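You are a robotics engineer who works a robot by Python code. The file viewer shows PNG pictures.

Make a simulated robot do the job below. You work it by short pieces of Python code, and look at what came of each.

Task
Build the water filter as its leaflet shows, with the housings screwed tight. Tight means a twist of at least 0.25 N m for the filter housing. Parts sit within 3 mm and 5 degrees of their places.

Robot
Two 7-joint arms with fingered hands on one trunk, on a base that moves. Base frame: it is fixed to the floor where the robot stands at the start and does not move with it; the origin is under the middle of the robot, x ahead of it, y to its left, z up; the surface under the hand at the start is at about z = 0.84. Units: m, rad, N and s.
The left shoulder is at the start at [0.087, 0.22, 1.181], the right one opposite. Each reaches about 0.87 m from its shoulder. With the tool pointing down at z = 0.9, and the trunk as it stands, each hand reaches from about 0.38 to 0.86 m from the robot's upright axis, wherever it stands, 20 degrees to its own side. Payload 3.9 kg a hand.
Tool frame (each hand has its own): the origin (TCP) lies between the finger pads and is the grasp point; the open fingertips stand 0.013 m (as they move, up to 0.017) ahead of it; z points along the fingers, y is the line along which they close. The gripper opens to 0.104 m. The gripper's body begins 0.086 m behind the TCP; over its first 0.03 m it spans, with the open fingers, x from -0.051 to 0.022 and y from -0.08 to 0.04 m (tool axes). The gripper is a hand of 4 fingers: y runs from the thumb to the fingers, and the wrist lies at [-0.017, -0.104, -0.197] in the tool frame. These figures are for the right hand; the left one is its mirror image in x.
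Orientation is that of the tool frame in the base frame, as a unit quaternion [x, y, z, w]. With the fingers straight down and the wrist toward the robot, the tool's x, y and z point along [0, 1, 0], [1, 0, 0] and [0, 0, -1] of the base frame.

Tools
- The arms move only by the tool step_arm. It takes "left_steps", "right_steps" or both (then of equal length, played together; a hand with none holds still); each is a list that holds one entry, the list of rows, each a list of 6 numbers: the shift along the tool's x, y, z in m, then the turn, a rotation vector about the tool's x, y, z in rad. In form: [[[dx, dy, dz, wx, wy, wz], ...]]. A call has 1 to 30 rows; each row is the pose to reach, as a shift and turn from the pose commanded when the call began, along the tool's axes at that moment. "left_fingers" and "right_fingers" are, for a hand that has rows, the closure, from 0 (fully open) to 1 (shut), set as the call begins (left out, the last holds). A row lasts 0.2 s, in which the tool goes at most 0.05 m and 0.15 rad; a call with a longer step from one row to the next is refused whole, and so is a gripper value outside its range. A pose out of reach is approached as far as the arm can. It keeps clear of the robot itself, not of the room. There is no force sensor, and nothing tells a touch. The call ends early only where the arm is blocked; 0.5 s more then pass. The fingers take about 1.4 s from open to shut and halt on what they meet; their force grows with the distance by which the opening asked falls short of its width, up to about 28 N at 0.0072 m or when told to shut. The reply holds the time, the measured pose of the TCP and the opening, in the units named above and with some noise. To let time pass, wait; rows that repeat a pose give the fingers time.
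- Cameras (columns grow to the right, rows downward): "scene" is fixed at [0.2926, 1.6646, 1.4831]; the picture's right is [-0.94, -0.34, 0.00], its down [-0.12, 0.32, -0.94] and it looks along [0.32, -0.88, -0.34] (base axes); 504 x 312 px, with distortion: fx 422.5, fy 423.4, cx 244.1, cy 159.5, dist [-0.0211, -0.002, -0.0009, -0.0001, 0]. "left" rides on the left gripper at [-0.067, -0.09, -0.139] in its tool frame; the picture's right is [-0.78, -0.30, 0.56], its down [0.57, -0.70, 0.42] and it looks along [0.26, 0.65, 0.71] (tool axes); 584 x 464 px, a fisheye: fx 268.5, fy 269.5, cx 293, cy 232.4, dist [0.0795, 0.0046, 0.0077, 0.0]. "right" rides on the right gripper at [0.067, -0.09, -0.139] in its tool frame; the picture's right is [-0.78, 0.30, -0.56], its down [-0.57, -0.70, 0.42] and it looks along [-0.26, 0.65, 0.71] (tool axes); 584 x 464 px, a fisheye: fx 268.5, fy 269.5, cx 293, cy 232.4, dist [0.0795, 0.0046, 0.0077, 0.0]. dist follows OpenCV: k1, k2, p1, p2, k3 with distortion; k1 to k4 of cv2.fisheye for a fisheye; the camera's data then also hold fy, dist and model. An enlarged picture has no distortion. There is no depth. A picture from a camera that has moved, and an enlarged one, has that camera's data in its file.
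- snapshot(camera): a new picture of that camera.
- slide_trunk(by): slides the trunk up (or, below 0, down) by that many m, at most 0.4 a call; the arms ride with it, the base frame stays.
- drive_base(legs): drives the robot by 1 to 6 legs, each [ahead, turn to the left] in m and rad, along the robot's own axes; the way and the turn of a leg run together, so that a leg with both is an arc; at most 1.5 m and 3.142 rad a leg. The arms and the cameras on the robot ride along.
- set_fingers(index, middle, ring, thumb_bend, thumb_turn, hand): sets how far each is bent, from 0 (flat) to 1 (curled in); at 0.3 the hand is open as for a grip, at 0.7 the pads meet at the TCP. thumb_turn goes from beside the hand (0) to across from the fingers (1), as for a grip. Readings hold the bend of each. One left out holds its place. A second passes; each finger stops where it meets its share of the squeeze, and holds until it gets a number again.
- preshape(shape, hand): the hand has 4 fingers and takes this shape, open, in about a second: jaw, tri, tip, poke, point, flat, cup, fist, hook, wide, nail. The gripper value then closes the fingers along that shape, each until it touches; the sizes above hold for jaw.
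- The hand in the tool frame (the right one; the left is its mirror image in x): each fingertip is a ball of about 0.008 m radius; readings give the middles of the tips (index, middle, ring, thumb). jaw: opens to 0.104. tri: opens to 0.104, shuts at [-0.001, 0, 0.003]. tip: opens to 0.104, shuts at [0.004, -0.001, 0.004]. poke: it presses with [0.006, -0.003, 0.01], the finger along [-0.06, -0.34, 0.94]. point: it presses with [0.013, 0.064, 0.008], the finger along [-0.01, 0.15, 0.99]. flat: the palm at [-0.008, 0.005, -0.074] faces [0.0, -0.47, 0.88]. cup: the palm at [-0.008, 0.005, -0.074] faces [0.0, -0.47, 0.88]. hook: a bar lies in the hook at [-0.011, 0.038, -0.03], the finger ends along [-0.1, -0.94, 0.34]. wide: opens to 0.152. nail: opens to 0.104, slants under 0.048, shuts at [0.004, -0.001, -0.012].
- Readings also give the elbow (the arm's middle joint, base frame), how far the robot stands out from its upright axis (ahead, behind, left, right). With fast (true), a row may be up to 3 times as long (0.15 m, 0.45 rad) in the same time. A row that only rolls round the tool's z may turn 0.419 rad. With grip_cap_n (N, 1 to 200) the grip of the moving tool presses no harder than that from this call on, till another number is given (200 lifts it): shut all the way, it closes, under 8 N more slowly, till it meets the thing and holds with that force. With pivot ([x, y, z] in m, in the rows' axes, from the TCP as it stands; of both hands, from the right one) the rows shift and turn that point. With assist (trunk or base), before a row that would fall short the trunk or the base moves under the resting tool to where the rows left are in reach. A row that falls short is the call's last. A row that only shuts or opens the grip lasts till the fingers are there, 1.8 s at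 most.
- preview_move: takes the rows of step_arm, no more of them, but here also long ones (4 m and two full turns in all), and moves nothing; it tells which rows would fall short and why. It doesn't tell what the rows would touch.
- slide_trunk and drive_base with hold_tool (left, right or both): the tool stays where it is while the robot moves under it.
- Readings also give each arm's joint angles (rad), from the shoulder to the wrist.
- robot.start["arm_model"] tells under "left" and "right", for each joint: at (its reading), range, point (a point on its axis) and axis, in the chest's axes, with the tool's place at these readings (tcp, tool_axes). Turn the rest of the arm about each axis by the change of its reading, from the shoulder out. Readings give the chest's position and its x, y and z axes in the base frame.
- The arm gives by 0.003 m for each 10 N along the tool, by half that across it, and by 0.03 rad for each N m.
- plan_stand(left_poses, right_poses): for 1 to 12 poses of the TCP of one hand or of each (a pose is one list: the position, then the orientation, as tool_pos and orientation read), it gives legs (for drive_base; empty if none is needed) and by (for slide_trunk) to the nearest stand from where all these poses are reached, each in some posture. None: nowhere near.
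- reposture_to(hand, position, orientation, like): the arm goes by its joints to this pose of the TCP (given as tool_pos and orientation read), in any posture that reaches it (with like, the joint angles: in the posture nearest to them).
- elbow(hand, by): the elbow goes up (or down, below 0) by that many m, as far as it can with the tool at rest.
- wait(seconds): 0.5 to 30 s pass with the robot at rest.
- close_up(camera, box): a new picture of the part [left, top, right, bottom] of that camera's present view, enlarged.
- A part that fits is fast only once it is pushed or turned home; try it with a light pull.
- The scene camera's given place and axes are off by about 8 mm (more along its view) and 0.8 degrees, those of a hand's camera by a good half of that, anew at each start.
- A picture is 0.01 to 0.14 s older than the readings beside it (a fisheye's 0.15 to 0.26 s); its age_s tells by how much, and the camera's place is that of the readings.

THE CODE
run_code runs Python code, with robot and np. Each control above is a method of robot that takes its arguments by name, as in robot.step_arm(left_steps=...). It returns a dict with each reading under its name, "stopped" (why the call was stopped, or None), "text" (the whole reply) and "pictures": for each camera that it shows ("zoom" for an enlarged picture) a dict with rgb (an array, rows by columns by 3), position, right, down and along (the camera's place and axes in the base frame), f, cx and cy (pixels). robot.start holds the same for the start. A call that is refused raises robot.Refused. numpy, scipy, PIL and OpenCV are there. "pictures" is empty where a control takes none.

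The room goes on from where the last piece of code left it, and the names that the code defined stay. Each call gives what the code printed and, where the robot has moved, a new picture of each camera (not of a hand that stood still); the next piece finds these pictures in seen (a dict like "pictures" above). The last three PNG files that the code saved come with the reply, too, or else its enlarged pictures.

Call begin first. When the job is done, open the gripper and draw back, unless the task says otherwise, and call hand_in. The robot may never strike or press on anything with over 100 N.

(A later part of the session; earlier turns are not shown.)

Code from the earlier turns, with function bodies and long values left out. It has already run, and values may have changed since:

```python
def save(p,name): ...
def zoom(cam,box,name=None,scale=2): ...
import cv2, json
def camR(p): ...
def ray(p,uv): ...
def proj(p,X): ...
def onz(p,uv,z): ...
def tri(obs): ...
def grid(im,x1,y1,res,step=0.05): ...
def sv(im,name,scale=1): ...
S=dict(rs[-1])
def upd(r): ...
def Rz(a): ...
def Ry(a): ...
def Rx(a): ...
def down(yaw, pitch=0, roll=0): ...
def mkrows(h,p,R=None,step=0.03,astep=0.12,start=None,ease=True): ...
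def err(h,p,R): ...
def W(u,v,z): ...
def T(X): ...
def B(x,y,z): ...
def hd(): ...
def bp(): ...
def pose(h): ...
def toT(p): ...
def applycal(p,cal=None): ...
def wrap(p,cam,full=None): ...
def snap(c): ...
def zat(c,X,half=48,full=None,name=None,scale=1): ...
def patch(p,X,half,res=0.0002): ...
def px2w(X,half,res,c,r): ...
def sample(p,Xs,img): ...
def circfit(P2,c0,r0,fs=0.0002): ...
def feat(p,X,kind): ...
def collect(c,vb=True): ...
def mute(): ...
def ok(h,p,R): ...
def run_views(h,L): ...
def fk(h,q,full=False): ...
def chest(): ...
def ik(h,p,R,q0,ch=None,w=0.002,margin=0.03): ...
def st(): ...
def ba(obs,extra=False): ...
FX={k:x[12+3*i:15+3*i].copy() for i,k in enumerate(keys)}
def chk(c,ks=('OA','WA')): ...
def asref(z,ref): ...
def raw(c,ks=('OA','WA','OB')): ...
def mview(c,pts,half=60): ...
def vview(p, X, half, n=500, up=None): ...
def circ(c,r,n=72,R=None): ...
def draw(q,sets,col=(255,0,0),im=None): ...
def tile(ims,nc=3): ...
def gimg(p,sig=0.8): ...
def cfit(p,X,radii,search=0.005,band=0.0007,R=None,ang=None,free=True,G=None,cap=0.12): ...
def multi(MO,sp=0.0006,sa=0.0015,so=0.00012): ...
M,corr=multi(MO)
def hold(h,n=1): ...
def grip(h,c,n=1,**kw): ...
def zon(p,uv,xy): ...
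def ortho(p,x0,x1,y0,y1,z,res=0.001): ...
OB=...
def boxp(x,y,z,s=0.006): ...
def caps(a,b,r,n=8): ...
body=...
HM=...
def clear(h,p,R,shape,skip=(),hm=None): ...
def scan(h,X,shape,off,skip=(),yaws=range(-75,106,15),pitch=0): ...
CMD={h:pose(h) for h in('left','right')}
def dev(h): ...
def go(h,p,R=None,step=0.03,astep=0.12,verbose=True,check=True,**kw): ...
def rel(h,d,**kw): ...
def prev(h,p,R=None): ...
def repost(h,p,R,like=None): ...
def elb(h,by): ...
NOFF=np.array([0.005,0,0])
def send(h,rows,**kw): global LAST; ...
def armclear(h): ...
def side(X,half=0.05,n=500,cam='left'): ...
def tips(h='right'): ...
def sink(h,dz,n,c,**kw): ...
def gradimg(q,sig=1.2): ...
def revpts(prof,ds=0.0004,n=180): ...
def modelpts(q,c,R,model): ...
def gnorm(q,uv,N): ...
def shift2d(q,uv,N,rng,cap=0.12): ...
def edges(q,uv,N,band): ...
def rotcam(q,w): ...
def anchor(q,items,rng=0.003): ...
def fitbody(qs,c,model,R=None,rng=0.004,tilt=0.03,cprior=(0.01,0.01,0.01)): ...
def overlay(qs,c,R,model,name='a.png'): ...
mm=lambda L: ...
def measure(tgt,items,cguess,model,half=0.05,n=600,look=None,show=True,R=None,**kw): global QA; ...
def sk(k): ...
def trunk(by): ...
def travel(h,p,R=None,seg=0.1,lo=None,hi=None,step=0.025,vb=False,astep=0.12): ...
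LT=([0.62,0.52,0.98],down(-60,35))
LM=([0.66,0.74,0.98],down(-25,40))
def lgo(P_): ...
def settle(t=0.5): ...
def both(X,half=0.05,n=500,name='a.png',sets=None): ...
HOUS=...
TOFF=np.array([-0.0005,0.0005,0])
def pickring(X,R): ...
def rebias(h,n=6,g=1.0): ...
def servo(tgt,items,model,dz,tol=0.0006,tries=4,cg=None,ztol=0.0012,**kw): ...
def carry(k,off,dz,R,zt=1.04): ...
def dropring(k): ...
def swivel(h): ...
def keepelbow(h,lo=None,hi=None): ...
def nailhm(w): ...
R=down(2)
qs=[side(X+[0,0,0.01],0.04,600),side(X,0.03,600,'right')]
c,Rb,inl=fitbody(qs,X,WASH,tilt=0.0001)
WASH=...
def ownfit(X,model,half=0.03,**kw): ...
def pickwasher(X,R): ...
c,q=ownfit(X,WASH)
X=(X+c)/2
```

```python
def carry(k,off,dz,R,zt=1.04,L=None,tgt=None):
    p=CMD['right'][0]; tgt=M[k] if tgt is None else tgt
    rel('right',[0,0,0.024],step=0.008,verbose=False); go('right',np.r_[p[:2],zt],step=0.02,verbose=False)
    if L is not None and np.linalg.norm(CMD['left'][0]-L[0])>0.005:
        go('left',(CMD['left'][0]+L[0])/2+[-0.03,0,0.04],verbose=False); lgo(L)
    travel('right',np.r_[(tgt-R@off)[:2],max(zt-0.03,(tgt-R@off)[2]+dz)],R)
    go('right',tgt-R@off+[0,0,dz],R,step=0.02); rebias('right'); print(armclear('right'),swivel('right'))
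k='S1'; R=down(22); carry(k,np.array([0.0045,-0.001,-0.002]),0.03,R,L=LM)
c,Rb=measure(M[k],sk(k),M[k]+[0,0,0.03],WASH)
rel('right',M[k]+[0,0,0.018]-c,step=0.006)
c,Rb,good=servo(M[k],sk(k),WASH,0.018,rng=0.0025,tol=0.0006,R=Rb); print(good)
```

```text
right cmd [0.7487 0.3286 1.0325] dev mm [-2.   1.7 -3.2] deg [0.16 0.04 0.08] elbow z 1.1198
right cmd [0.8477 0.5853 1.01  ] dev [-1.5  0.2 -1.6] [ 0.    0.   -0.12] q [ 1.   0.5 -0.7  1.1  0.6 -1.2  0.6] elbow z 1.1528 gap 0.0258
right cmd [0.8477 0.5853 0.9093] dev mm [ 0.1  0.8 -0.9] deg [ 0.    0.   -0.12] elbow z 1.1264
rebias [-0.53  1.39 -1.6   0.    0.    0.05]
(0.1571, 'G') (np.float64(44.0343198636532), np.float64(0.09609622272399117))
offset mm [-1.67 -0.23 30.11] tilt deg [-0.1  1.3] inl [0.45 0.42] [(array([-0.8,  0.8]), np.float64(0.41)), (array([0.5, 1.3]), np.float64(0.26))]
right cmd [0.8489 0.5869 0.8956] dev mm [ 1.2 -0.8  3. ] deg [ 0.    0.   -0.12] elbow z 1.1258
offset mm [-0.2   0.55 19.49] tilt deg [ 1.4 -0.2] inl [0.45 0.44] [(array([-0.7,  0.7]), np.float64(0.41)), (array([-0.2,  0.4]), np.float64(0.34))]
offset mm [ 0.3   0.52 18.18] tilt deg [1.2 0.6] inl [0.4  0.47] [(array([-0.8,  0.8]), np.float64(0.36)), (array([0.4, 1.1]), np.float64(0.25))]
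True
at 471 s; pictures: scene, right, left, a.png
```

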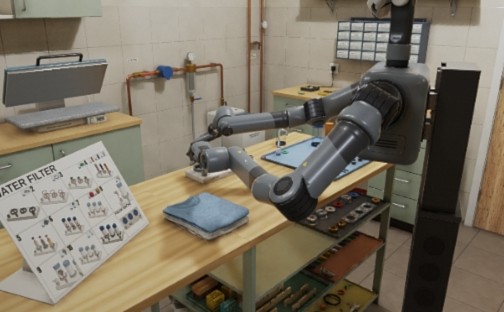

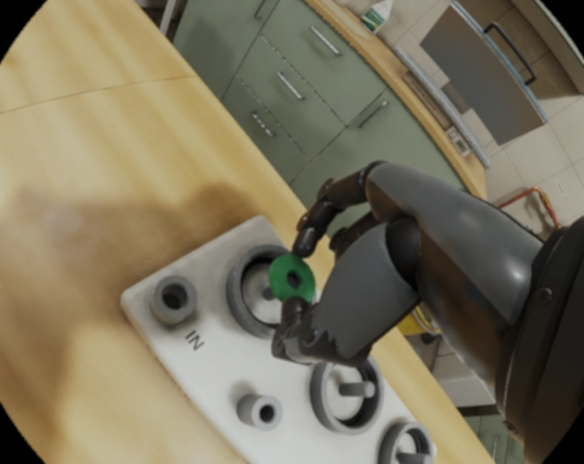

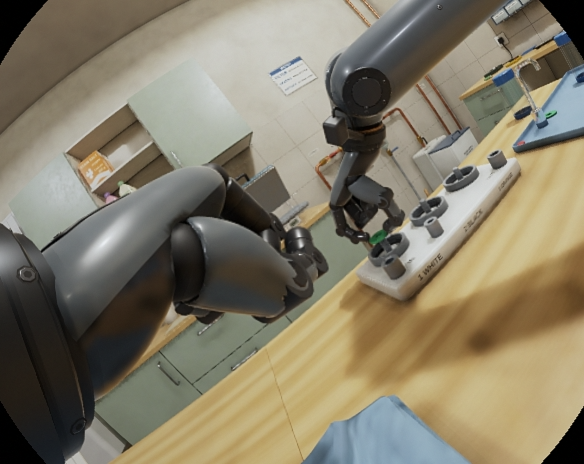

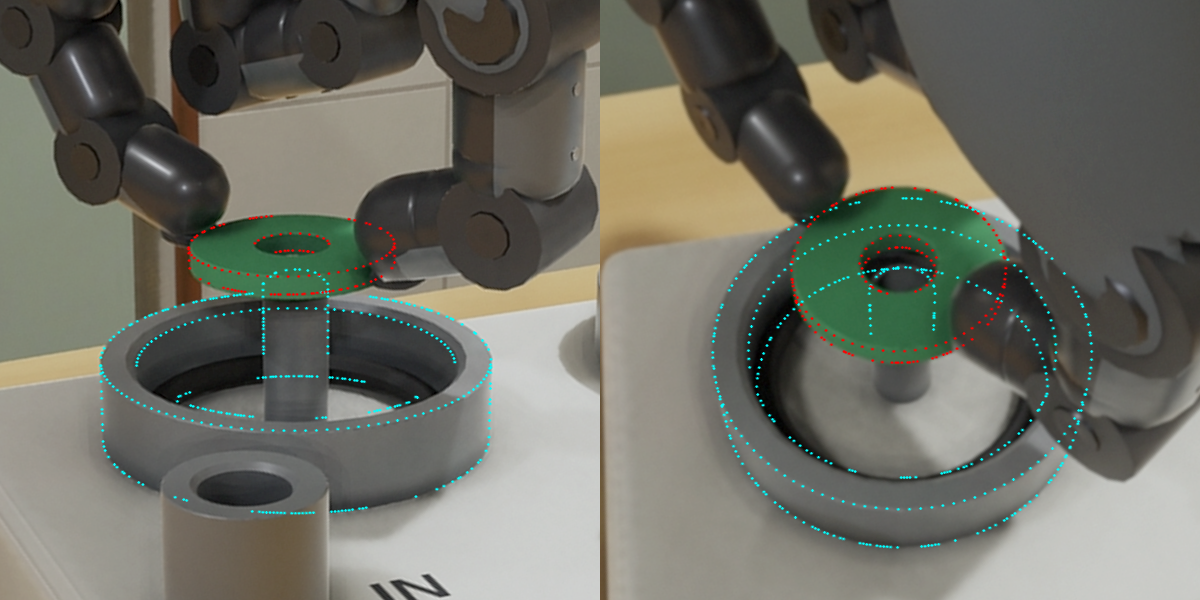

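```python
def threadwasher(k,c):
    e=M[k]-c; rel('right',[e[0]*0.5,e[1]*0.5,0.011+e[2]],step=0.002,verbose=False)
    c,Rb=measure(M[k],sk(k),M[k]+[0,0,0.011],WASH,rng=0.003)
    if not(np.hypot(*(c-M[k])[:2])<0.0016 and c[2]-M[k][2]<0.0135): print('not threaded'); return False
    e=M[k]-c; rel('right',[e[0]*0.5,e[1]*0.5,0.004+e[2]],step=0.003,verbose=False)
    settle(); q0=side(M[k],0.045,420)
    grip('right',0.6,2); settle(); q1=side(M[k],0.045,420)
    rel('right',[0,0,0.04],step=0.01,verbose=False)
    c,Rb=measure(M[k],sk(k),M[k]+[0,0,-0.0125],WASH,show=False,rng=0.0015,n=420)
    sv(np.hstack([q0['rgb'],q1['rgb'],QA[1]['rgb']]),'a.png'); return True
threadwasher(k,c)
```

```text
offset mm [ 1.24 -0.71 10.42] tilt deg [-0.3  0.5] inl [0.45 0.44] [(array([-0.8,  0.5]), np.float64(0.34)), (array([ 0.5, -0.3]), np.float64(0.3))]
offset mm [ -0.43  -0.33 -11.12] tilt deg [ 1.2 -0.3] inl [0.35 0.72] [(array([-0.5,  0.7]), np.float64(0.48)), (array([-0.2, -0.5]), np.float64(0.4))]
at 477 s; pictures: scene, right, a.png
```

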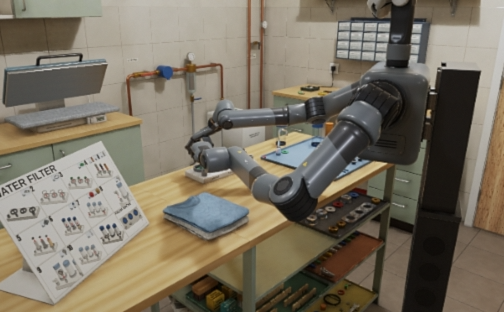

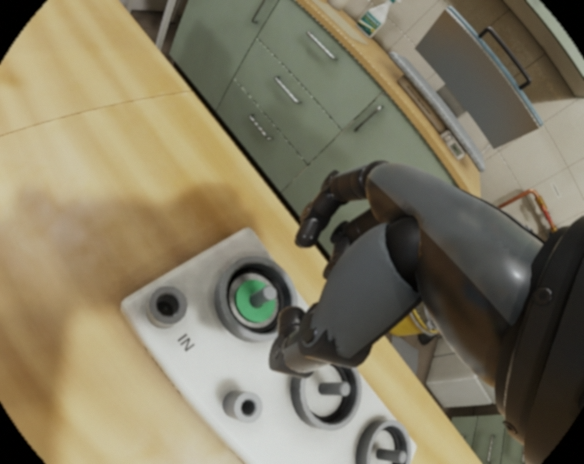

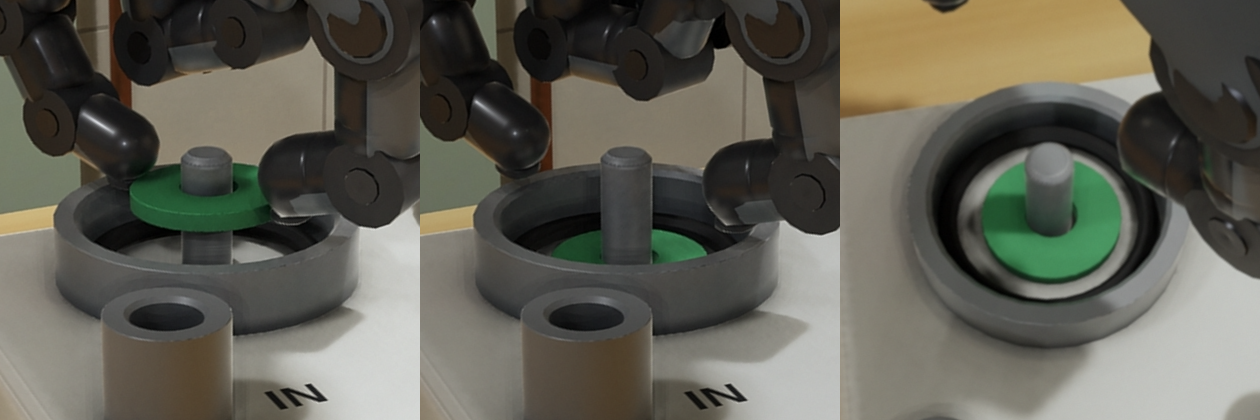

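```python
rel('right',[0,0,0.11],step=0.02)
travel('right',[0.72,0.25,1.04],down(10))
upd(robot.preshape(shape='poke',hand='right')); print(S['right_fingertips'])
HM['poke']=np.vstack([body,boxp((-0.051,0.024),(-0.056,0.042),(-0.086,-0.015)),caps([0.006,0,0.002],[0.007,0.01,-0.02],0.009,3)])
X=FX['WB'].copy(); off=np.array(S['right_fingertips'][0])
print([(y,)+clear('right',X+[0,0,0.006]-down(y)@off,down(y),'poke') for y in range(-20,41,10)])
R=down(10)
travel('right',X-R@off+[0,0,0.19],R); lgo(LT)
go('right',X-R@off+[0,0,0.03],R,step=0.02); rebias('right'); print(armclear('right'))
c,q=ownfit(X,WASH); print(tips()[0])
qs=both(X+[0,0,0.015],0.04,500)
```

```text
right cmd [0.8482 0.5866 1.0309] dev mm [-0.4  0.2  0.8] deg [ 0.11 -0.04 -0.12] elbow z 1.1641
right cmd [0.72 0.25 1.04] dev [ 1.4 -0.8  0.9] [-0.26  0.01  0.26] q [ 0.   1.1  0.1  2.1  0.8 -1.3  0.6] elbow z 1.1353 gap 0.0414
[[0.0059, -0.0064, 0.0006], [-0.0109, -0.0031, -0.0393], [-0.0299, -0.0066, -0.0496], [0.018, 0.0042, -0.0342]]
[(-20, 0.009, 'faucet'), (-10, 0.0129, 'rim'), (0, 0.0129, 'rim'), (10, 0.0131, 'rim'), (20, 0.0137, 'rim'), (30, 0.0146, 'rim'), (40, 0.0124, 'faucet')]
right cmd [0.7851 0.1175 1.0361] dev [ 1.4 -1.5  2.7] [-0.31 -0.09  0.26] q [ 0.1  1.2  0.1  1.6  1.  -1.2  0.2] elbow z 1.1548 gap 0.0
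right cmd [0.7851 0.1175 0.8761] dev mm [1.  0.5 1.3] deg [-0.31 -0.09  0.18] elbow z 1.0968
rebias [ 1.42 -0.89  1.1  -0.28 -0.09  0.26]
(0.0847, 'white')
own cam [0.7783 0.1209 0.8455] [np.float64(0.51)]
[0.7733 0.1216 0.8787]
at 494 s; pictures: scene, right, left, a.png
```

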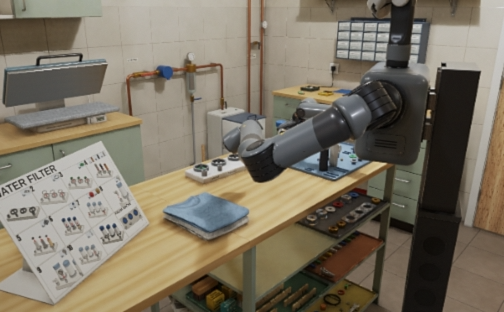

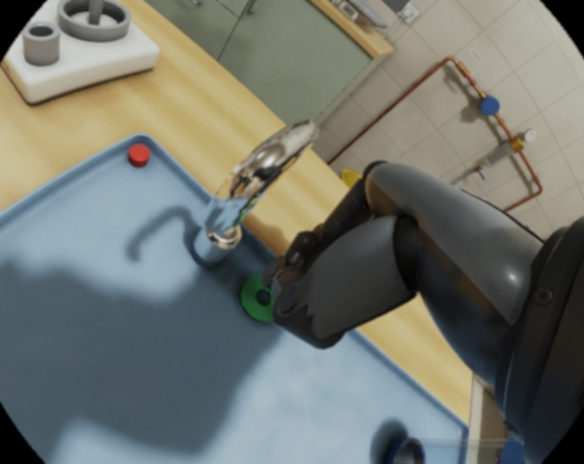

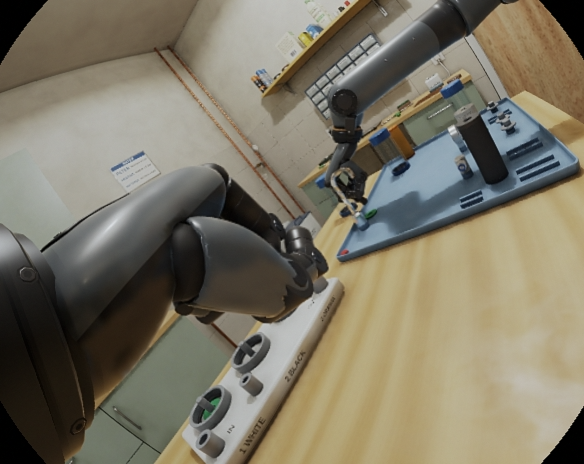

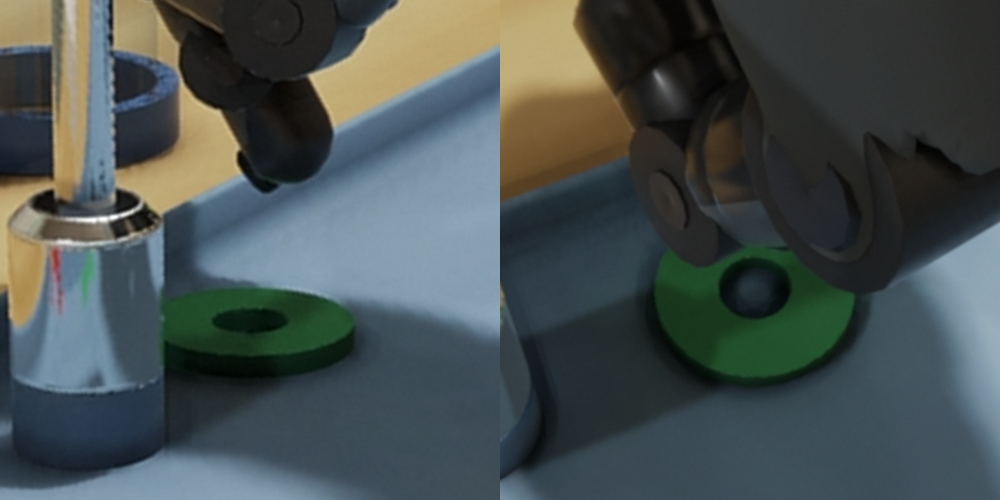

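```python
print(S['right_fingertips'][0])
rel('right',[0.003,0,-0.018],step=0.006); rel('right',[0,0,-0.005],step=0.0025); settle()
q0=side(X+[0,0,0.008],0.035,400); print(tips()[0],dev('right'))
rel('right',[-0.012,-0.003,0],step=0.004); settle()
q1=side(X+[0,0,0.008],0.035,400)
c,q=ownfit(X+[-0.012,-0.003,0],WASH,rng=0.007)
sv(np.hstack([q0['rgb'],q1['rgb'],cv2.resize(q['rgb'],(400,400))]),'a.png')
```

```text
[0.0058, -0.0119, -0.0013]
right cmd [0.7895 0.1166 0.8592] dev mm [-0.8 -1.   1.3] deg [-0.31 -0.09  0.18] elbow z 1.0924
right cmd [0.7895 0.1166 0.8542] dev mm [-0.3 -1.5  0.8] deg [-0.26  0.01  0.18] elbow z 1.0905
[0.7766 0.1189 0.8564] (array([-0.1976, -1.3082,  0.9   ]), array([-0.2562,  0.0075,  0.175 ]))
right cmd [0.7775 0.1136 0.8542] dev mm [ 1.  -0.1  1.8] deg [-0.31 -0.09  0.18] elbow z 1.0918
own cam [0.7717 0.1218 0.8455] [np.float64(0.25)]
at 499 s; pictures: scene, right, a.png
```

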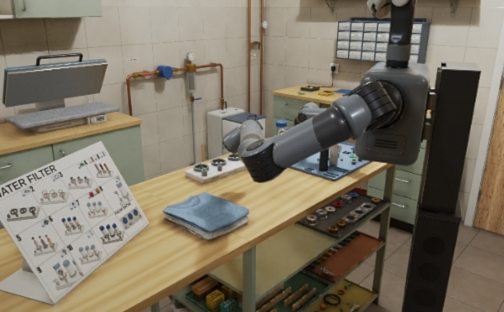

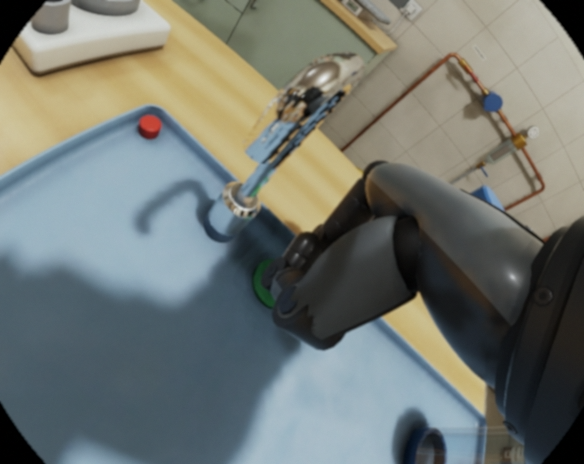

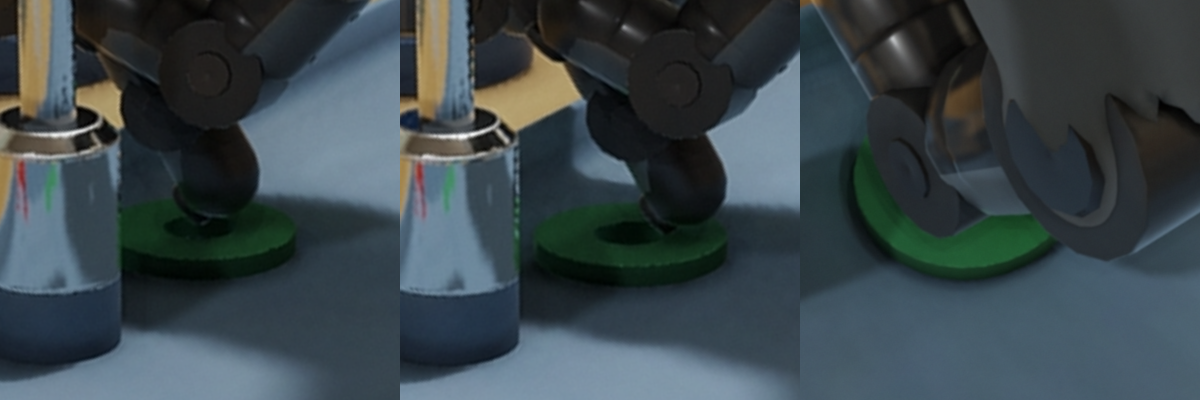

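```python
rel('right',[-0.004,-0.001,-0.0013],step=0.003)
rel('right',[-0.046,-0.016,0],step=0.005); settle()
X2=np.array([0.7217,0.1035,0.8455])
q1=side(X2+[0,0,0.008],0.045,500)
rel('right',[0.002,0,0.004]); rel('right',[0,0,0.04],step=0.01)
c,q=ownfit(X2,WASH,0.05,rng=0.012)
sv(np.hstack([q1['rgb'],q['rgb']]),'a.png')
```

```text
right cmd [0.7735 0.1126 0.8529] dev mm [-0.9 -0.5  1. ] deg [-0.31 -0.09  0.18] elbow z 1.0896
right cmd [0.7275 0.0966 0.8529] dev mm [-0.1  0.2 -0.3] deg [-0.31 -0.09  0.18] elbow z 1.095
right cmd [0.7295 0.0966 0.8569] dev mm [-1.2  1.1 -0.9] deg [-0.31 -0.09  0.18] elbow z 1.0951
right cmd [0.7295 0.0966 0.8969] dev mm [-1.8  0.6  0.4] deg [-0.31 -0.09  0.18] elbow z 1.1105
own cam [0.7241 0.0984 0.8455] [np.float64(0.07)]
at 506 s; pictures: scene, right, a.png
```

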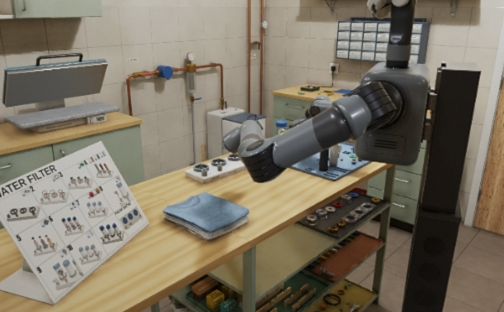

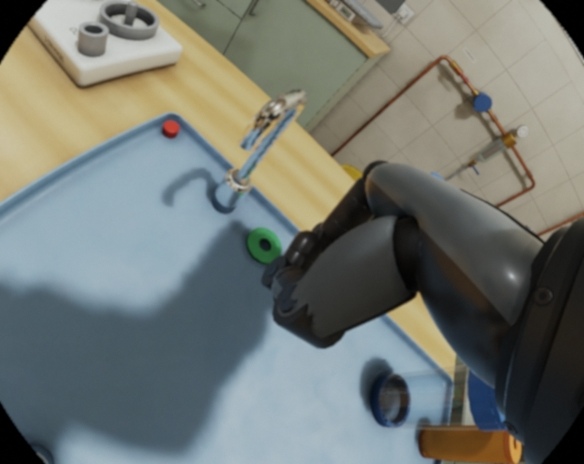

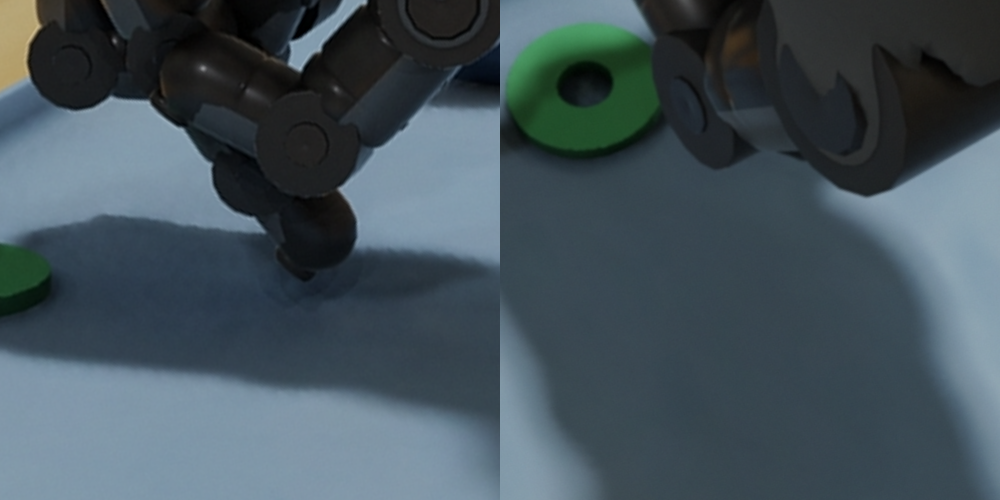

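```python
X=np.array([0.772,0.121,0.8455]); c,q=ownfit(X,WASH,rng=0.006); X=c
off=np.array([0.0058,-0.0119,-0.0013]); print(S['right_fingertips'][0])
go('right',X-R@off+[0,0,0.02],R,step=0.01)
go('right',np.r_[(X-R@off)[:2],0.8535-0.0013-0.0006],R,step=0.004); settle(); print(tips()[0])
q0=side(X+[0,0,0.008],0.035,400)
rel('right',[-0.012,-0.003,0],step=0.003); settle(); print(tips()[0])
q1=side(X+[0,0,0.008],0.035,400)
sv(np.hstack([q0['rgb'],q1['rgb']]),'a.png')
```

```text
own cam [0.7725 0.1201 0.8455] [np.float64(0.59)]
[0.0045, -0.0147, -0.0042]
right cmd [0.7852 0.1165 0.8642] dev mm [-0.6  0.8  0.6] deg [-0.36  0.06  0.26] elbow z 1.0959
right cmd [0.7852 0.1165 0.8516] dev mm [-1.8  2.3  1.4] deg [-0.36  0.06  0.18] elbow z 1.0925
[0.7709 0.1218 0.853 ]
right cmd [0.7732 0.1135 0.8516] dev mm [-1.3  0.9  1.2] deg [-0.36  0.06  0.18] elbow z 1.0899
[0.764  0.1188 0.8524]
at 512 s; pictures: scene, right, a.png
```

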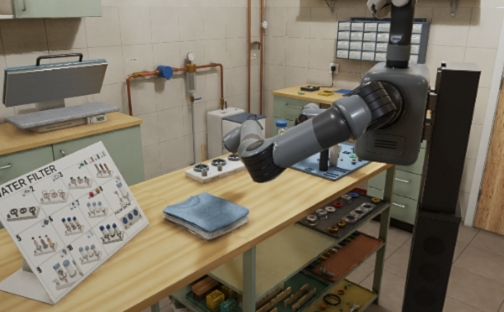

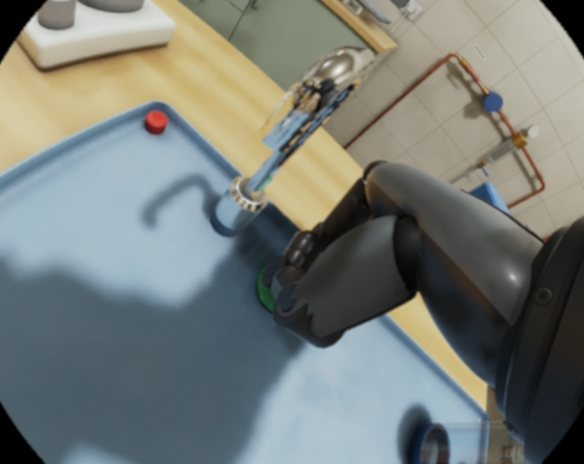

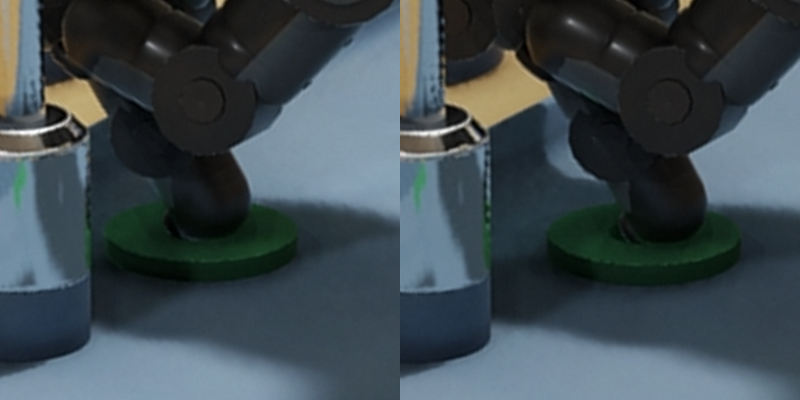

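```python
rel('right',[-0.02,-0.006,0],step=0.003); settle(); print(tips()[0]); q0=side(tips()[0],0.035,400)
rel('right',[-0.015,-0.005,0],step=0.003); settle(); t=tips()[0]; print(t); q1=side(t,0.035,400)
rel('right',[0.002,0,0.006],step=0.003); rel('right',[0,0,0.045],step=0.01)
c,q=ownfit(np.r_[t[:2],0.8455],WASH,0.05,rng=0.008)
sv(np.hstack([q0['rgb'],q1['rgb'],cv2.resize(q['rgb'],(400,400))]),'a.png')
```

```text
right cmd [0.7532 0.1075 0.8516] dev mm [1.2 1.2 6.9] deg [ 0.08 -0.82 -0.15] elbow z 1.0926
[0.7605 0.1185 0.8541]
right cmd [0.7382 0.1025 0.8516] dev mm [-0.5  1.1  0.5] deg [ 0.1  -0.05 -0.15] elbow z 1.0943
[0.7284 0.1079 0.8531]
right cmd [0.7402 0.1025 0.8576] dev mm [0.  1.2 0.1] deg [ 0.05  0.1  -0.15] elbow z 1.095
right cmd [0.7402 0.1025 0.9026] dev mm [-1.   0.5 -1.1] deg [ 0.1  -0.05 -0.15] elbow z 1.1095
own cam [0.7394 0.1098 0.8455] [np.float64(0.68)]
at 520 s; pictures: scene, right, a.png
```

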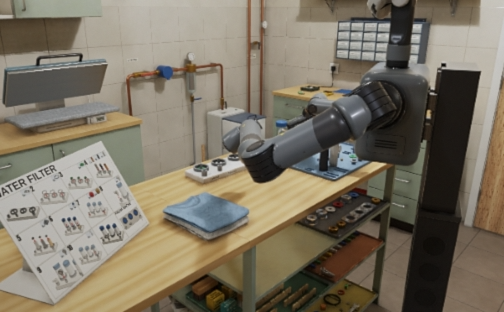

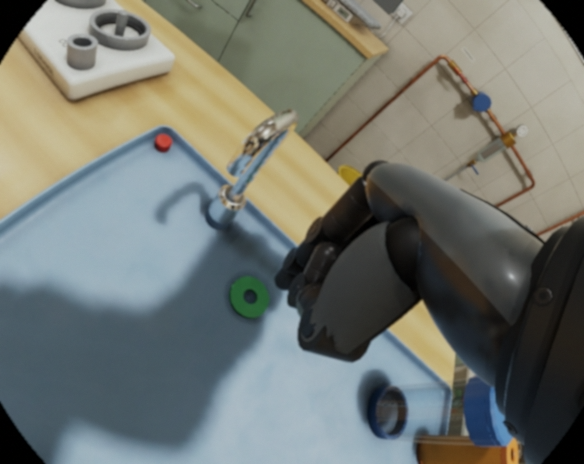

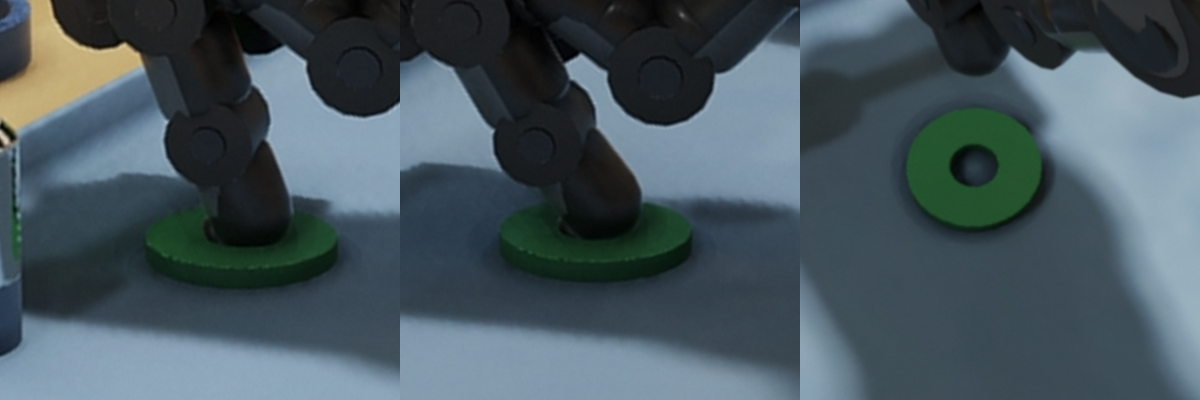

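```python
X=c.copy()
print([(y,)+clear('right',np.r_[X[:2],0.8425]-down(y)@NOFF,down(y),None,hm=nailhm(0.045)) for y in range(-30,31,10)])
rel('right',[-0.02,-0.01,0.12],step=0.02)
upd(robot.preshape(shape='nail',hand='right')); grip('right',0.6,grip_cap_n=5)
R=down(0)
go('right',X-R@NOFF+[0,0,0.17],R); go('right',X-R@NOFF+[0,0,0.025],R,step=0.02); print(armclear('right'),S['right_fingertips'])
c,q=ownfit(X,WASH); X=(X+c)/2
pickwasher(X,R)
```

```text
[(-30, 0.0139, 'rim'), (-20, 0.0133, 'rim'), (-10, 0.0133, 'rim'), (0, 0.0146, 'rim'), (10, 0.0125, 'rim'), (20, 0.0125, 'rim'), (30, 0.0068, 'faucet')]
right cmd [0.7202 0.0925 1.0226] dev mm [-1.7  0.9  0.1] deg [ 0.1  -0.05 -0.15] elbow z 1.1522
right cmd [0.7394 0.1048 1.0155] dev mm [ 1.   1.  -0.3] deg [-0.32 -0.07 -0.17] elbow z 1.1507
right cmd [0.7394 0.1048 0.8705] dev mm [-0.4  1.6 -0.5] deg [-0.16 -0.03 -0.07] elbow z 1.0989
(0.077, 'white') [[0.01, 0.0289, -0.0118], [-0.0108, -0.0032, -0.0469], [-0.0302, -0.0072, -0.054], [0.0007, -0.029, -0.0134]]
own cam [0.7385 0.1102 0.8455] [np.float64(0.6)]
right cmd [0.7389 0.105  0.848 ] dev mm [-0.6  1.2 -0.8] deg [-0.13 -0.19 -0.07] elbow z 1.0942
right cmd [0.7389 0.105  0.8415] dev mm [-0.4  2.   1.1] deg [-0.32 -0.07 -0.07] elbow z 1.0866
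0.0261 [-1.0454  1.5856  0.4   ]
right cmd [0.7389 0.105  0.857 ] dev mm [-2.2  2.7  1.2] deg [-0.13 -0.19 -0.07] elbow z 1.0947
0.0257 [[0.0083, 0.0199, -0.0114], [-0.0113, -0.0028, -0.0546], [-0.0299, -0.0063, -0.0618], [0.0001, -0.0239, -0.013]]
at 534 s; pictures: scene, right, a.png
```

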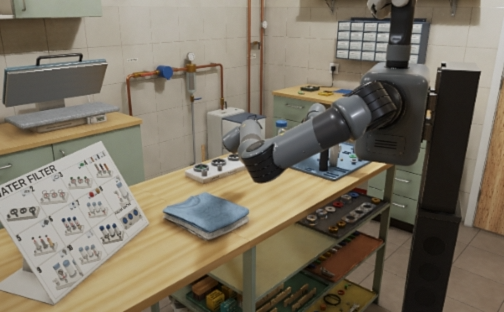

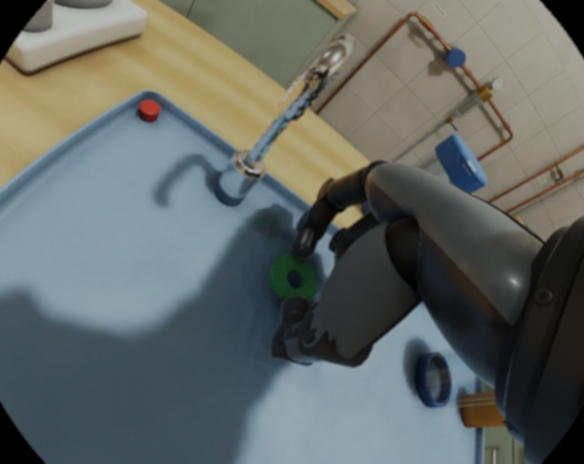

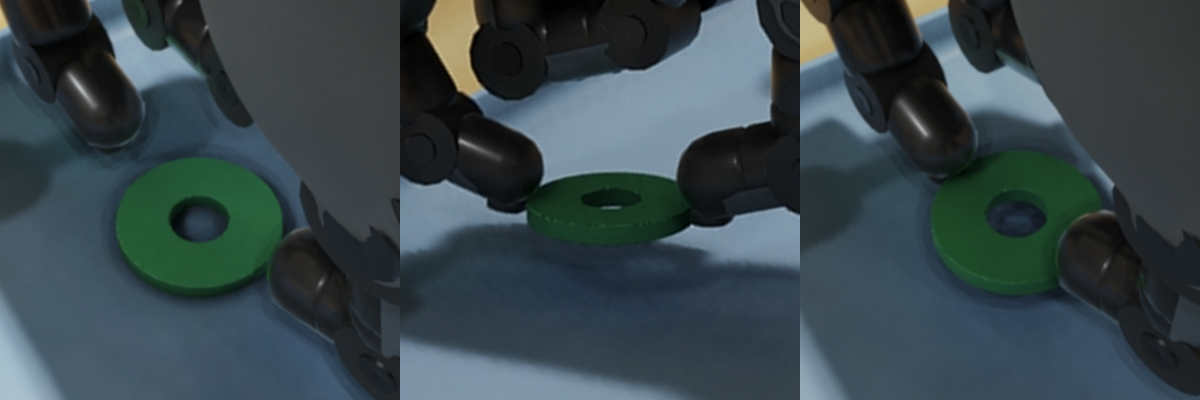

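```python
def placewasher(k,R,L):
    carry(k,np.array([0.0045,-0.002,-0.002]),0.03,R,L=L)
    c,Rb=measure(M[k],sk(k),M[k]+[0,0,0.03],WASH)
    if np.linalg.norm(M[k]+[0,0,0.03]-c)>0.006: return
    rel('right',M[k]+[0,0,0.0185]-c,step=0.006)
    c,Rb,good=servo(M[k],sk(k),WASH,0.018,rng=0.0025,tol=0.0007,R=Rb,tries=5); print(good)
    if good: threadwasher(k,c)
placewasher('S2',down(20),LM)
```

```text
right cmd [0.8449 0.4907 1.01  ] dev [-2.4  0.   1. ] [-0.07  0.41 -0.23] q [ 0.8  0.6 -0.4  1.3  0.5 -1.3  0.5] elbow z 1.1174 gap 0.0269
right cmd [0.8449 0.4907 0.9093] dev mm [ 0.3 -0.3 -0.6] deg [-0.01  0.26 -0.23] elbow z 1.0885
rebias [-0.17  0.7  -0.5  -0.03  0.05  0.01]
(0.1069, 'black') (np.float64(37.46835545973703), np.float64(0.13440376635065618))
offset mm [-0.83 -1.14 30.05] tilt deg [-2.7  1.5] inl [0.24 0.45] [(array([-0.2,  0.2]), np.float64(0.5)), (array([0., 0.]), np.float64(0.34))]
right cmd [0.8456 0.4926 0.8972] dev mm [ 0.4 -0.2 -0.7] deg [-0.01  0.26 -0.23] elbow z 1.0836
offset mm [-1.27  1.15 19.02] tilt deg [-3.   2.5] inl [0.53 0.23] [(array([-0.2,  0.2]), np.float64(0.46)), (array([1.9, 0.2]), np.float64(0.28))]
offset mm [ 0.96 -0.08 18.52] tilt deg [-2.9  2.6] inl [0.47 0.38] [(array([-0.2,  0.3]), np.float64(0.47)), (array([ 0.2, -0.2]), np.float64(0.27))]
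offset mm [-0.27 -0.05 18.29] tilt deg [-1.1  3.2] inl [0.46 0.46] [(array([-0.3,  0. ]), np.float64(0.44)), (array([0.4, 0. ]), np.float64(0.29))]
True
offset mm [ 0.4   0.16 11.18] tilt deg [-2.4  3.3] inl [0.46 0.53] [(array([-0.2,  0. ]), np.float64(0.37)), (array([0. , 0.7]), np.float64(0.29))]
offset mm [ -0.38   0.11 -11.33] tilt deg [ 0.4 -0.3] inl [0.3  0.68] [(array([-0.2,  0.2]), np.float64(0.6)), (array([0. , 0.5]), np.float64(0.34))]
at 562 s; pictures: scene, right, left, a.png
```

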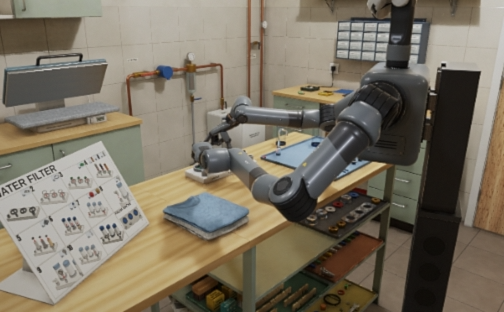

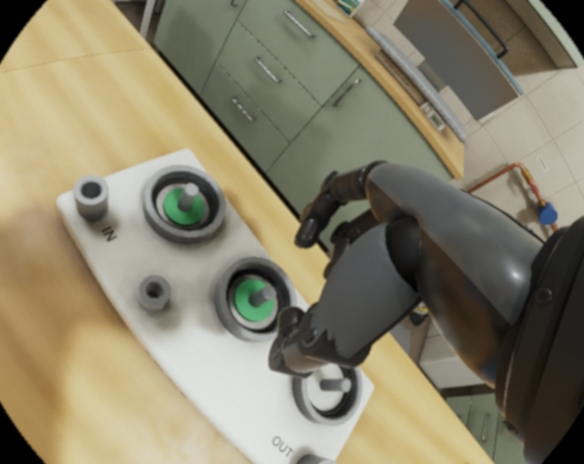

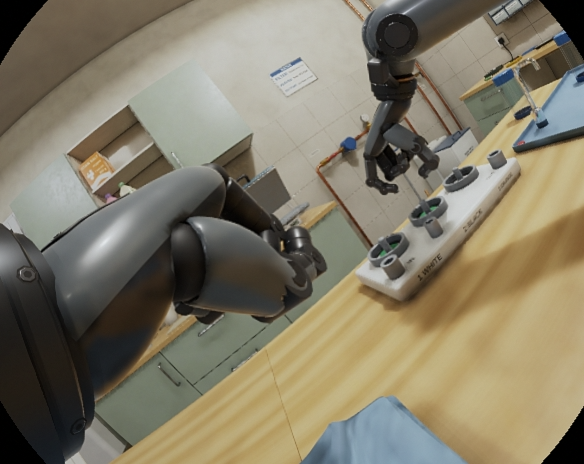

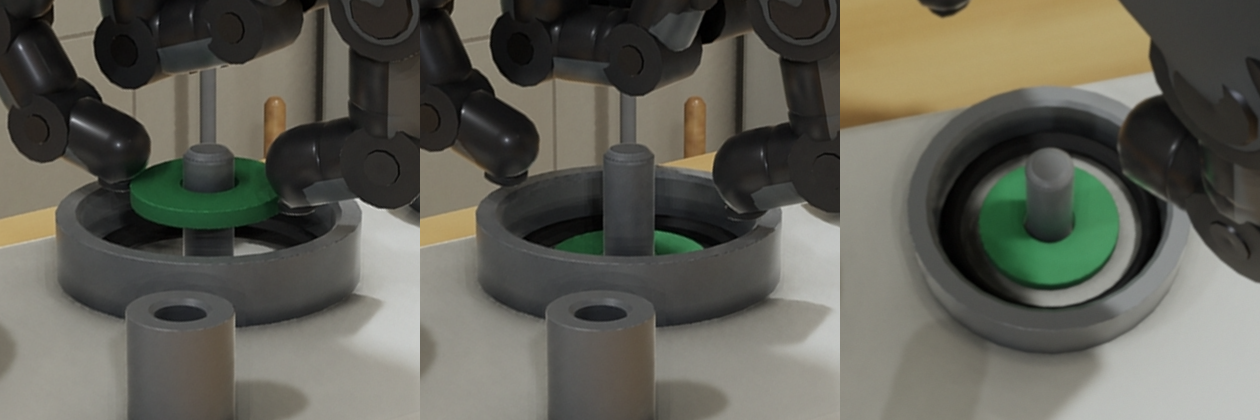

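```python
rel('right',[0,0,0.11],step=0.02)
travel('right',[0.7,0.25,1.06],down(5))
upd(robot.preshape(shape='tri',hand='right')); grip('right',0.2,grip_cap_n=12)
go('left',[0.6,0.64,1.03],down(-45,35),verbose=False); lgo(LT)
H=np.array([0.521,-0.118,0.964]); R=down(-20)
travel('right',H+[0,0,0.09],R,vb=True); go('right',H+[0,0,0.03],R); rebias('right')
c,q=ownfit(H,HOUS,0.045,rng=0.006); overlay([q],c,np.eye(3),HOUS); print(swivel('right'))
```

```text
right cmd [0.8461 0.4914 1.0314] dev mm [-1.3  0.2  1.6] deg [-0.01  0.26 -0.23] elbow z 1.1238
right cmd [0.7  0.25 1.06] dev [-1.1 -0.2  2.5] [0.   0.   0.11] q [ 0.1  0.9  0.2  2.1  0.7 -1.6  0.6] elbow z 1.0772 gap 0.0408
[0.2761 0.0688 1.0696] [-0.131, 0.826, 0.396, 2.222, 0.686, -1.585, 0.494] (0.1663, 'white')
[0.2326 0.0644 1.0628] [-0.281, 0.752, 0.609, 2.25, 0.728, -1.581, 0.398] (0.1869, 'white')
[0.1949 0.0625 1.0652] [-0.391, 0.696, 0.798, 2.211, 0.782, -1.564, 0.291] (0.2132, 'white')
[0.169  0.0612 1.0631] [-0.461, 0.648, 0.967, 2.14, 0.831, -1.545, 0.182] (0.2228, 'H3')
right cmd [ 0.521 -0.118  1.054] dev mm [-2.5 -0.3 -3.2] deg [0.   0.   0.02] elbow z 1.0735
[0.155  0.0586 1.0735] [-0.504, 0.648, 1.103, 2.005, 0.873, -1.52, 0.075] (0.2237, 'H3')
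right cmd [ 0.521 -0.118  1.054] dev [-2.5 -0.3 -3.2] [0.   0.   0.02] q [-0.5  0.6  1.1  2.   0.9 -1.5  0.1] elbow z 1.0735 gap 0.0832
right cmd [ 0.521 -0.118  0.994] dev mm [-3.   0.1 -2. ] deg [0.   0.   0.02] elbow z 1.0521
rebias [-1.3  -0.37  0.6   0.    0.03  0.01]
own cam [ 0.5206 -0.1176  0.964 ] [np.float64(0.29)]
(np.float64(38.706793006377936), np.float64(0.2295614096956444))
at 581 s; pictures: scene, right, left, a.png
```

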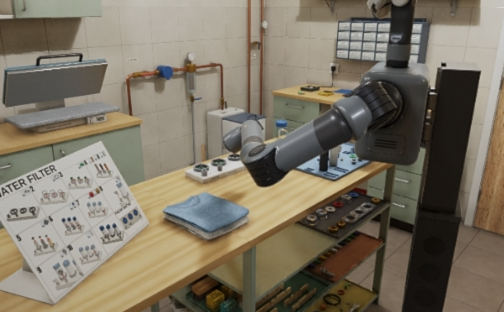

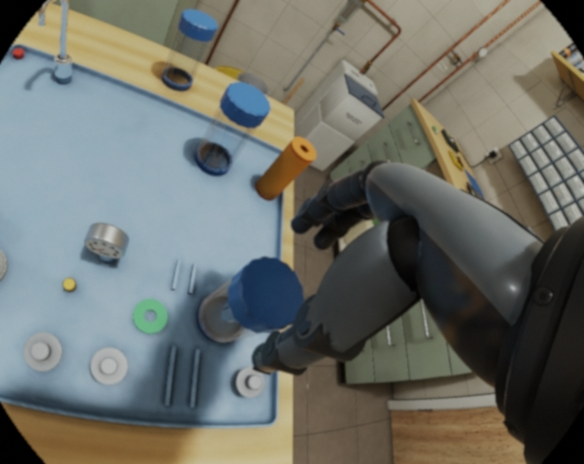

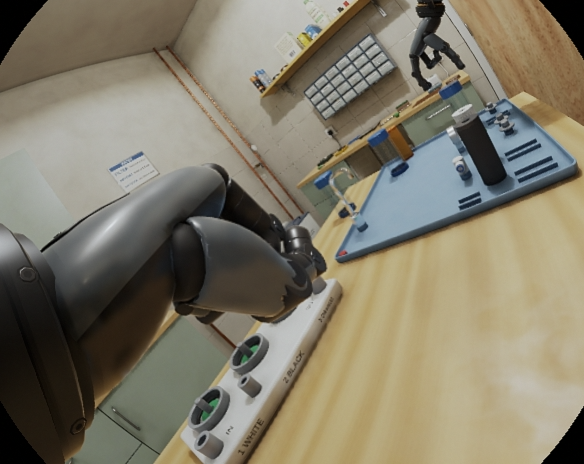

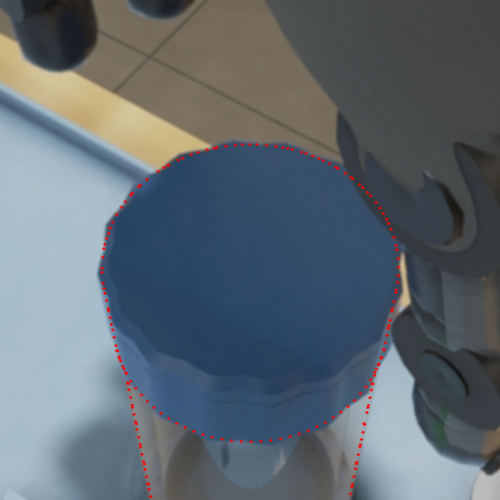

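```python
def sync(h='right',g=0.6):
    d=dev(h)[0]/1000; CMD[h]=(CMD[h][0]+g*d,CMD[h][1])
def grabhousing(H,R,cap=12):
    sync(); go('right',H-R@TOFF+[0,0,0.012],R,step=0.01,verbose=False); sync()
    go('right',H-R@TOFF-[0,0,0.008],R,step=0.01)
    grip('right',0.38); grip('right',1.0,2,grip_cap_n=cap); print(S['right_finger_gap'],S['right_fingertips'],dev('right'))
H=(H+c)/2; grabhousing(H,R)
rel('right',[0,0,0.02],step=0.006); rel('right',[0,0,0.06],step=0.015); print(S['right_finger_gap'])
H3s=np.array([0.648,-0.035,0.964])
go('right',H3s+[0,0,0.07],down(-5),step=0.02); go('right',H3s+[0,0,0.002],step=0.015); settle()
qs=[side(H3s-[0,0,0.05],0.085,500),side(H3s-[0,0,0.04],0.07,500,'right')]
c,Rb,inl=fitbody(qs,H3s+[0,0,0.01],HOUS,tilt=0.03,rng=0.005); print(c,Rb[:,2],inl,S['right_finger_gap']); overlay(qs,c,Rb,HOUS)
```

```text
right cmd [ 0.5205 -0.1171  0.956 ] dev mm [-0.7 -1.5 -0.2] deg [-0.08  0.08  0.02] elbow z 1.0471
0.0491 [[0.0102, 0.0331, 0.0049], [-0.0114, 0.0321, 0.0042], [-0.03, -0.0065, -0.0585], [0.0001, -0.0332, 0.0027]] (array([-0.5354, -1.3531, -0.3001]), array([0.    , 0.    , 0.0175]))
right cmd [ 0.5205 -0.1171  0.976 ] dev mm [ 0.1 -0.9 -0.3] deg [-0.08  0.08  0.02] elbow z 1.051
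right cmd [ 0.5205 -0.1171  1.036 ] dev mm [ 0.3 -1.2  1.8] deg [-0.08  0.08  0.02] elbow z 1.0662
0.0483
right cmd [ 0.648 -0.035  1.034] dev mm [0.3 0.3 1.1] deg [ 0.16  0.03 -0.06] elbow z 1.0799
right cmd [ 0.648 -0.035  0.966] dev mm [ 0.3 -0.3  0.2] deg [ 0.23  0.12 -0.06] elbow z 1.0584
[ 0.6475 -0.0335  0.9753] [ 0.0002 -0.0164  0.9999] [np.float64(0.47), np.float64(0.38)] 0.0483
at 592 s; pictures: scene, right, a.png
```

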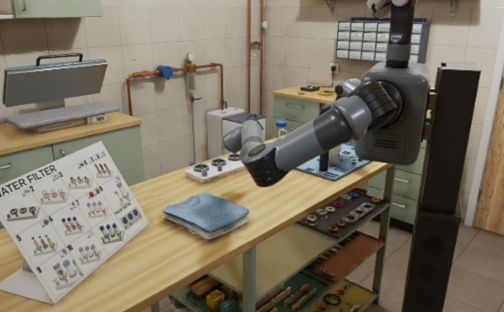

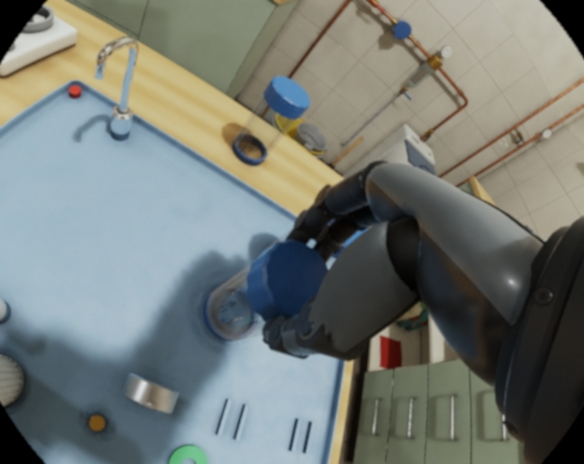

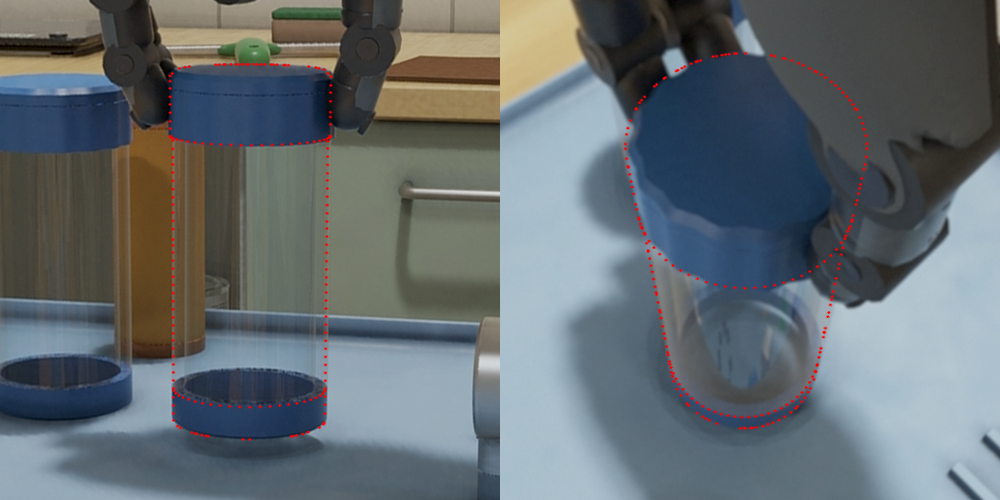

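```python
rel('right',[-0.006,0.014,0]); rel('right',[0,0,-0.0113],step=0.003); settle()
grip('right',0.36,2); print(S['right_finger_gap']); rel('right',[0,0,0.04],step=0.012)
c,q=ownfit(np.array([0.6415,-0.0195,0.964]),HOUS,0.045,rng=0.005); overlay([q],c,np.eye(3),HOUS)
H3s=c; OB['H3']=[(c[0],c[1],0.028,0.965)]
rel('right',[-0.03,0,0.05])
upd(robot.preshape(shape='nail',hand='right')); grip('right',0.6,grip_cap_n=5)
X=FX['WC'].copy(); c,q=ownfit(X,WASH,rng=0.005); X=(X+c)/2
for y in range(-40,41,5):
    Rr=down(y); p=np.r_[X[:2],0.8425]-Rr@NOFF
    print(y,clear('right',p,Rr,None,hm=nailhm(0.043)),clear('right',p,Rr,None,hm=nailhm(0.043),skip=['rails']),clear('right',p,Rr,None,hm=nailhm(0.043),skip=['rails','C2']))
```

```text
right cmd [ 0.642 -0.021  0.966] dev mm [ 2.2 -0.6  0.2] deg [ 0.09 -0.07 -0.06] elbow z 1.0559
right cmd [ 0.642  -0.021   0.9547] dev mm [ 0.4 -0.9  1.4] deg [ 0.16  0.03 -0.06] elbow z 1.0505
0.0655
right cmd [ 0.642  -0.021   0.9947] dev mm [0.6 0.2 0.9] deg [ 0.16  0.03 -0.06] elbow z 1.0639
own cam [ 0.6413 -0.0198  0.964 ] [np.float64(0.3)]
right cmd [ 0.612  -0.021   1.0447] dev mm [ 2.  -2.8  0.1] deg [ 0.09 -0.07 -0.06] elbow z 1.0737
own cam [ 0.5068 -0.0443  0.8455] [np.float64(0.61)]
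-40 (-0.0138, 'C2') (-0.0138, 'C2') (0.0191, 'C1')
-35 (-0.0132, 'C2') (-0.0132, 'C2') (0.0197, 'C1')
-30 (-0.0128, 'C2') (-0.0128, 'C2') (0.0217, 'C1')
-25 (-0.0128, 'C2') (-0.0128, 'C2') (0.0228, 'gauge')
-20 (-0.0132, 'C2') (-0.0132, 'C2') (0.0199, 'gauge')
-15 (-0.0094, 'C2') (-0.0094, 'C2') (0.0166, 'gauge')
-10 (-0.0055, 'C2') (-0.0055, 'C2') (0.0128, 'gauge')
-5 (-0.0055, 'C2') (-0.0055, 'C2') (0.0089, 'gauge')
0 (-0.0055, 'C2') (-0.0055, 'C2') (0.0045, 'gauge')
5 (-0.0045, 'C2') (-0.0045, 'C2') (-0.0, 'gauge')
10 (-0.005, 'gauge') (-0.005, 'gauge') (-0.005, 'gauge')
15 (-0.0082, 'gauge') (-0.0082, 'gauge') (-0.0082, 'gauge')
20 (-0.0088, 'gauge') (-0.0088, 'gauge') (-0.0088, 'gauge')
25 (-0.0089, 'gauge') (-0.0089, 'gauge') (-0.0089, 'gauge')
30 (-0.0085, 'gauge') (-0.0085, 'gauge') (-0.0085, 'gauge')
35 (-0.0081, 'gauge') (-0.0081, 'gauge') (-0.0081, 'gauge')
40 (-0.0085, 'gauge') (-0.0085, 'gauge') (-0.0085, 'gauge')
at 602 s; pictures: scene, right, a.png
```

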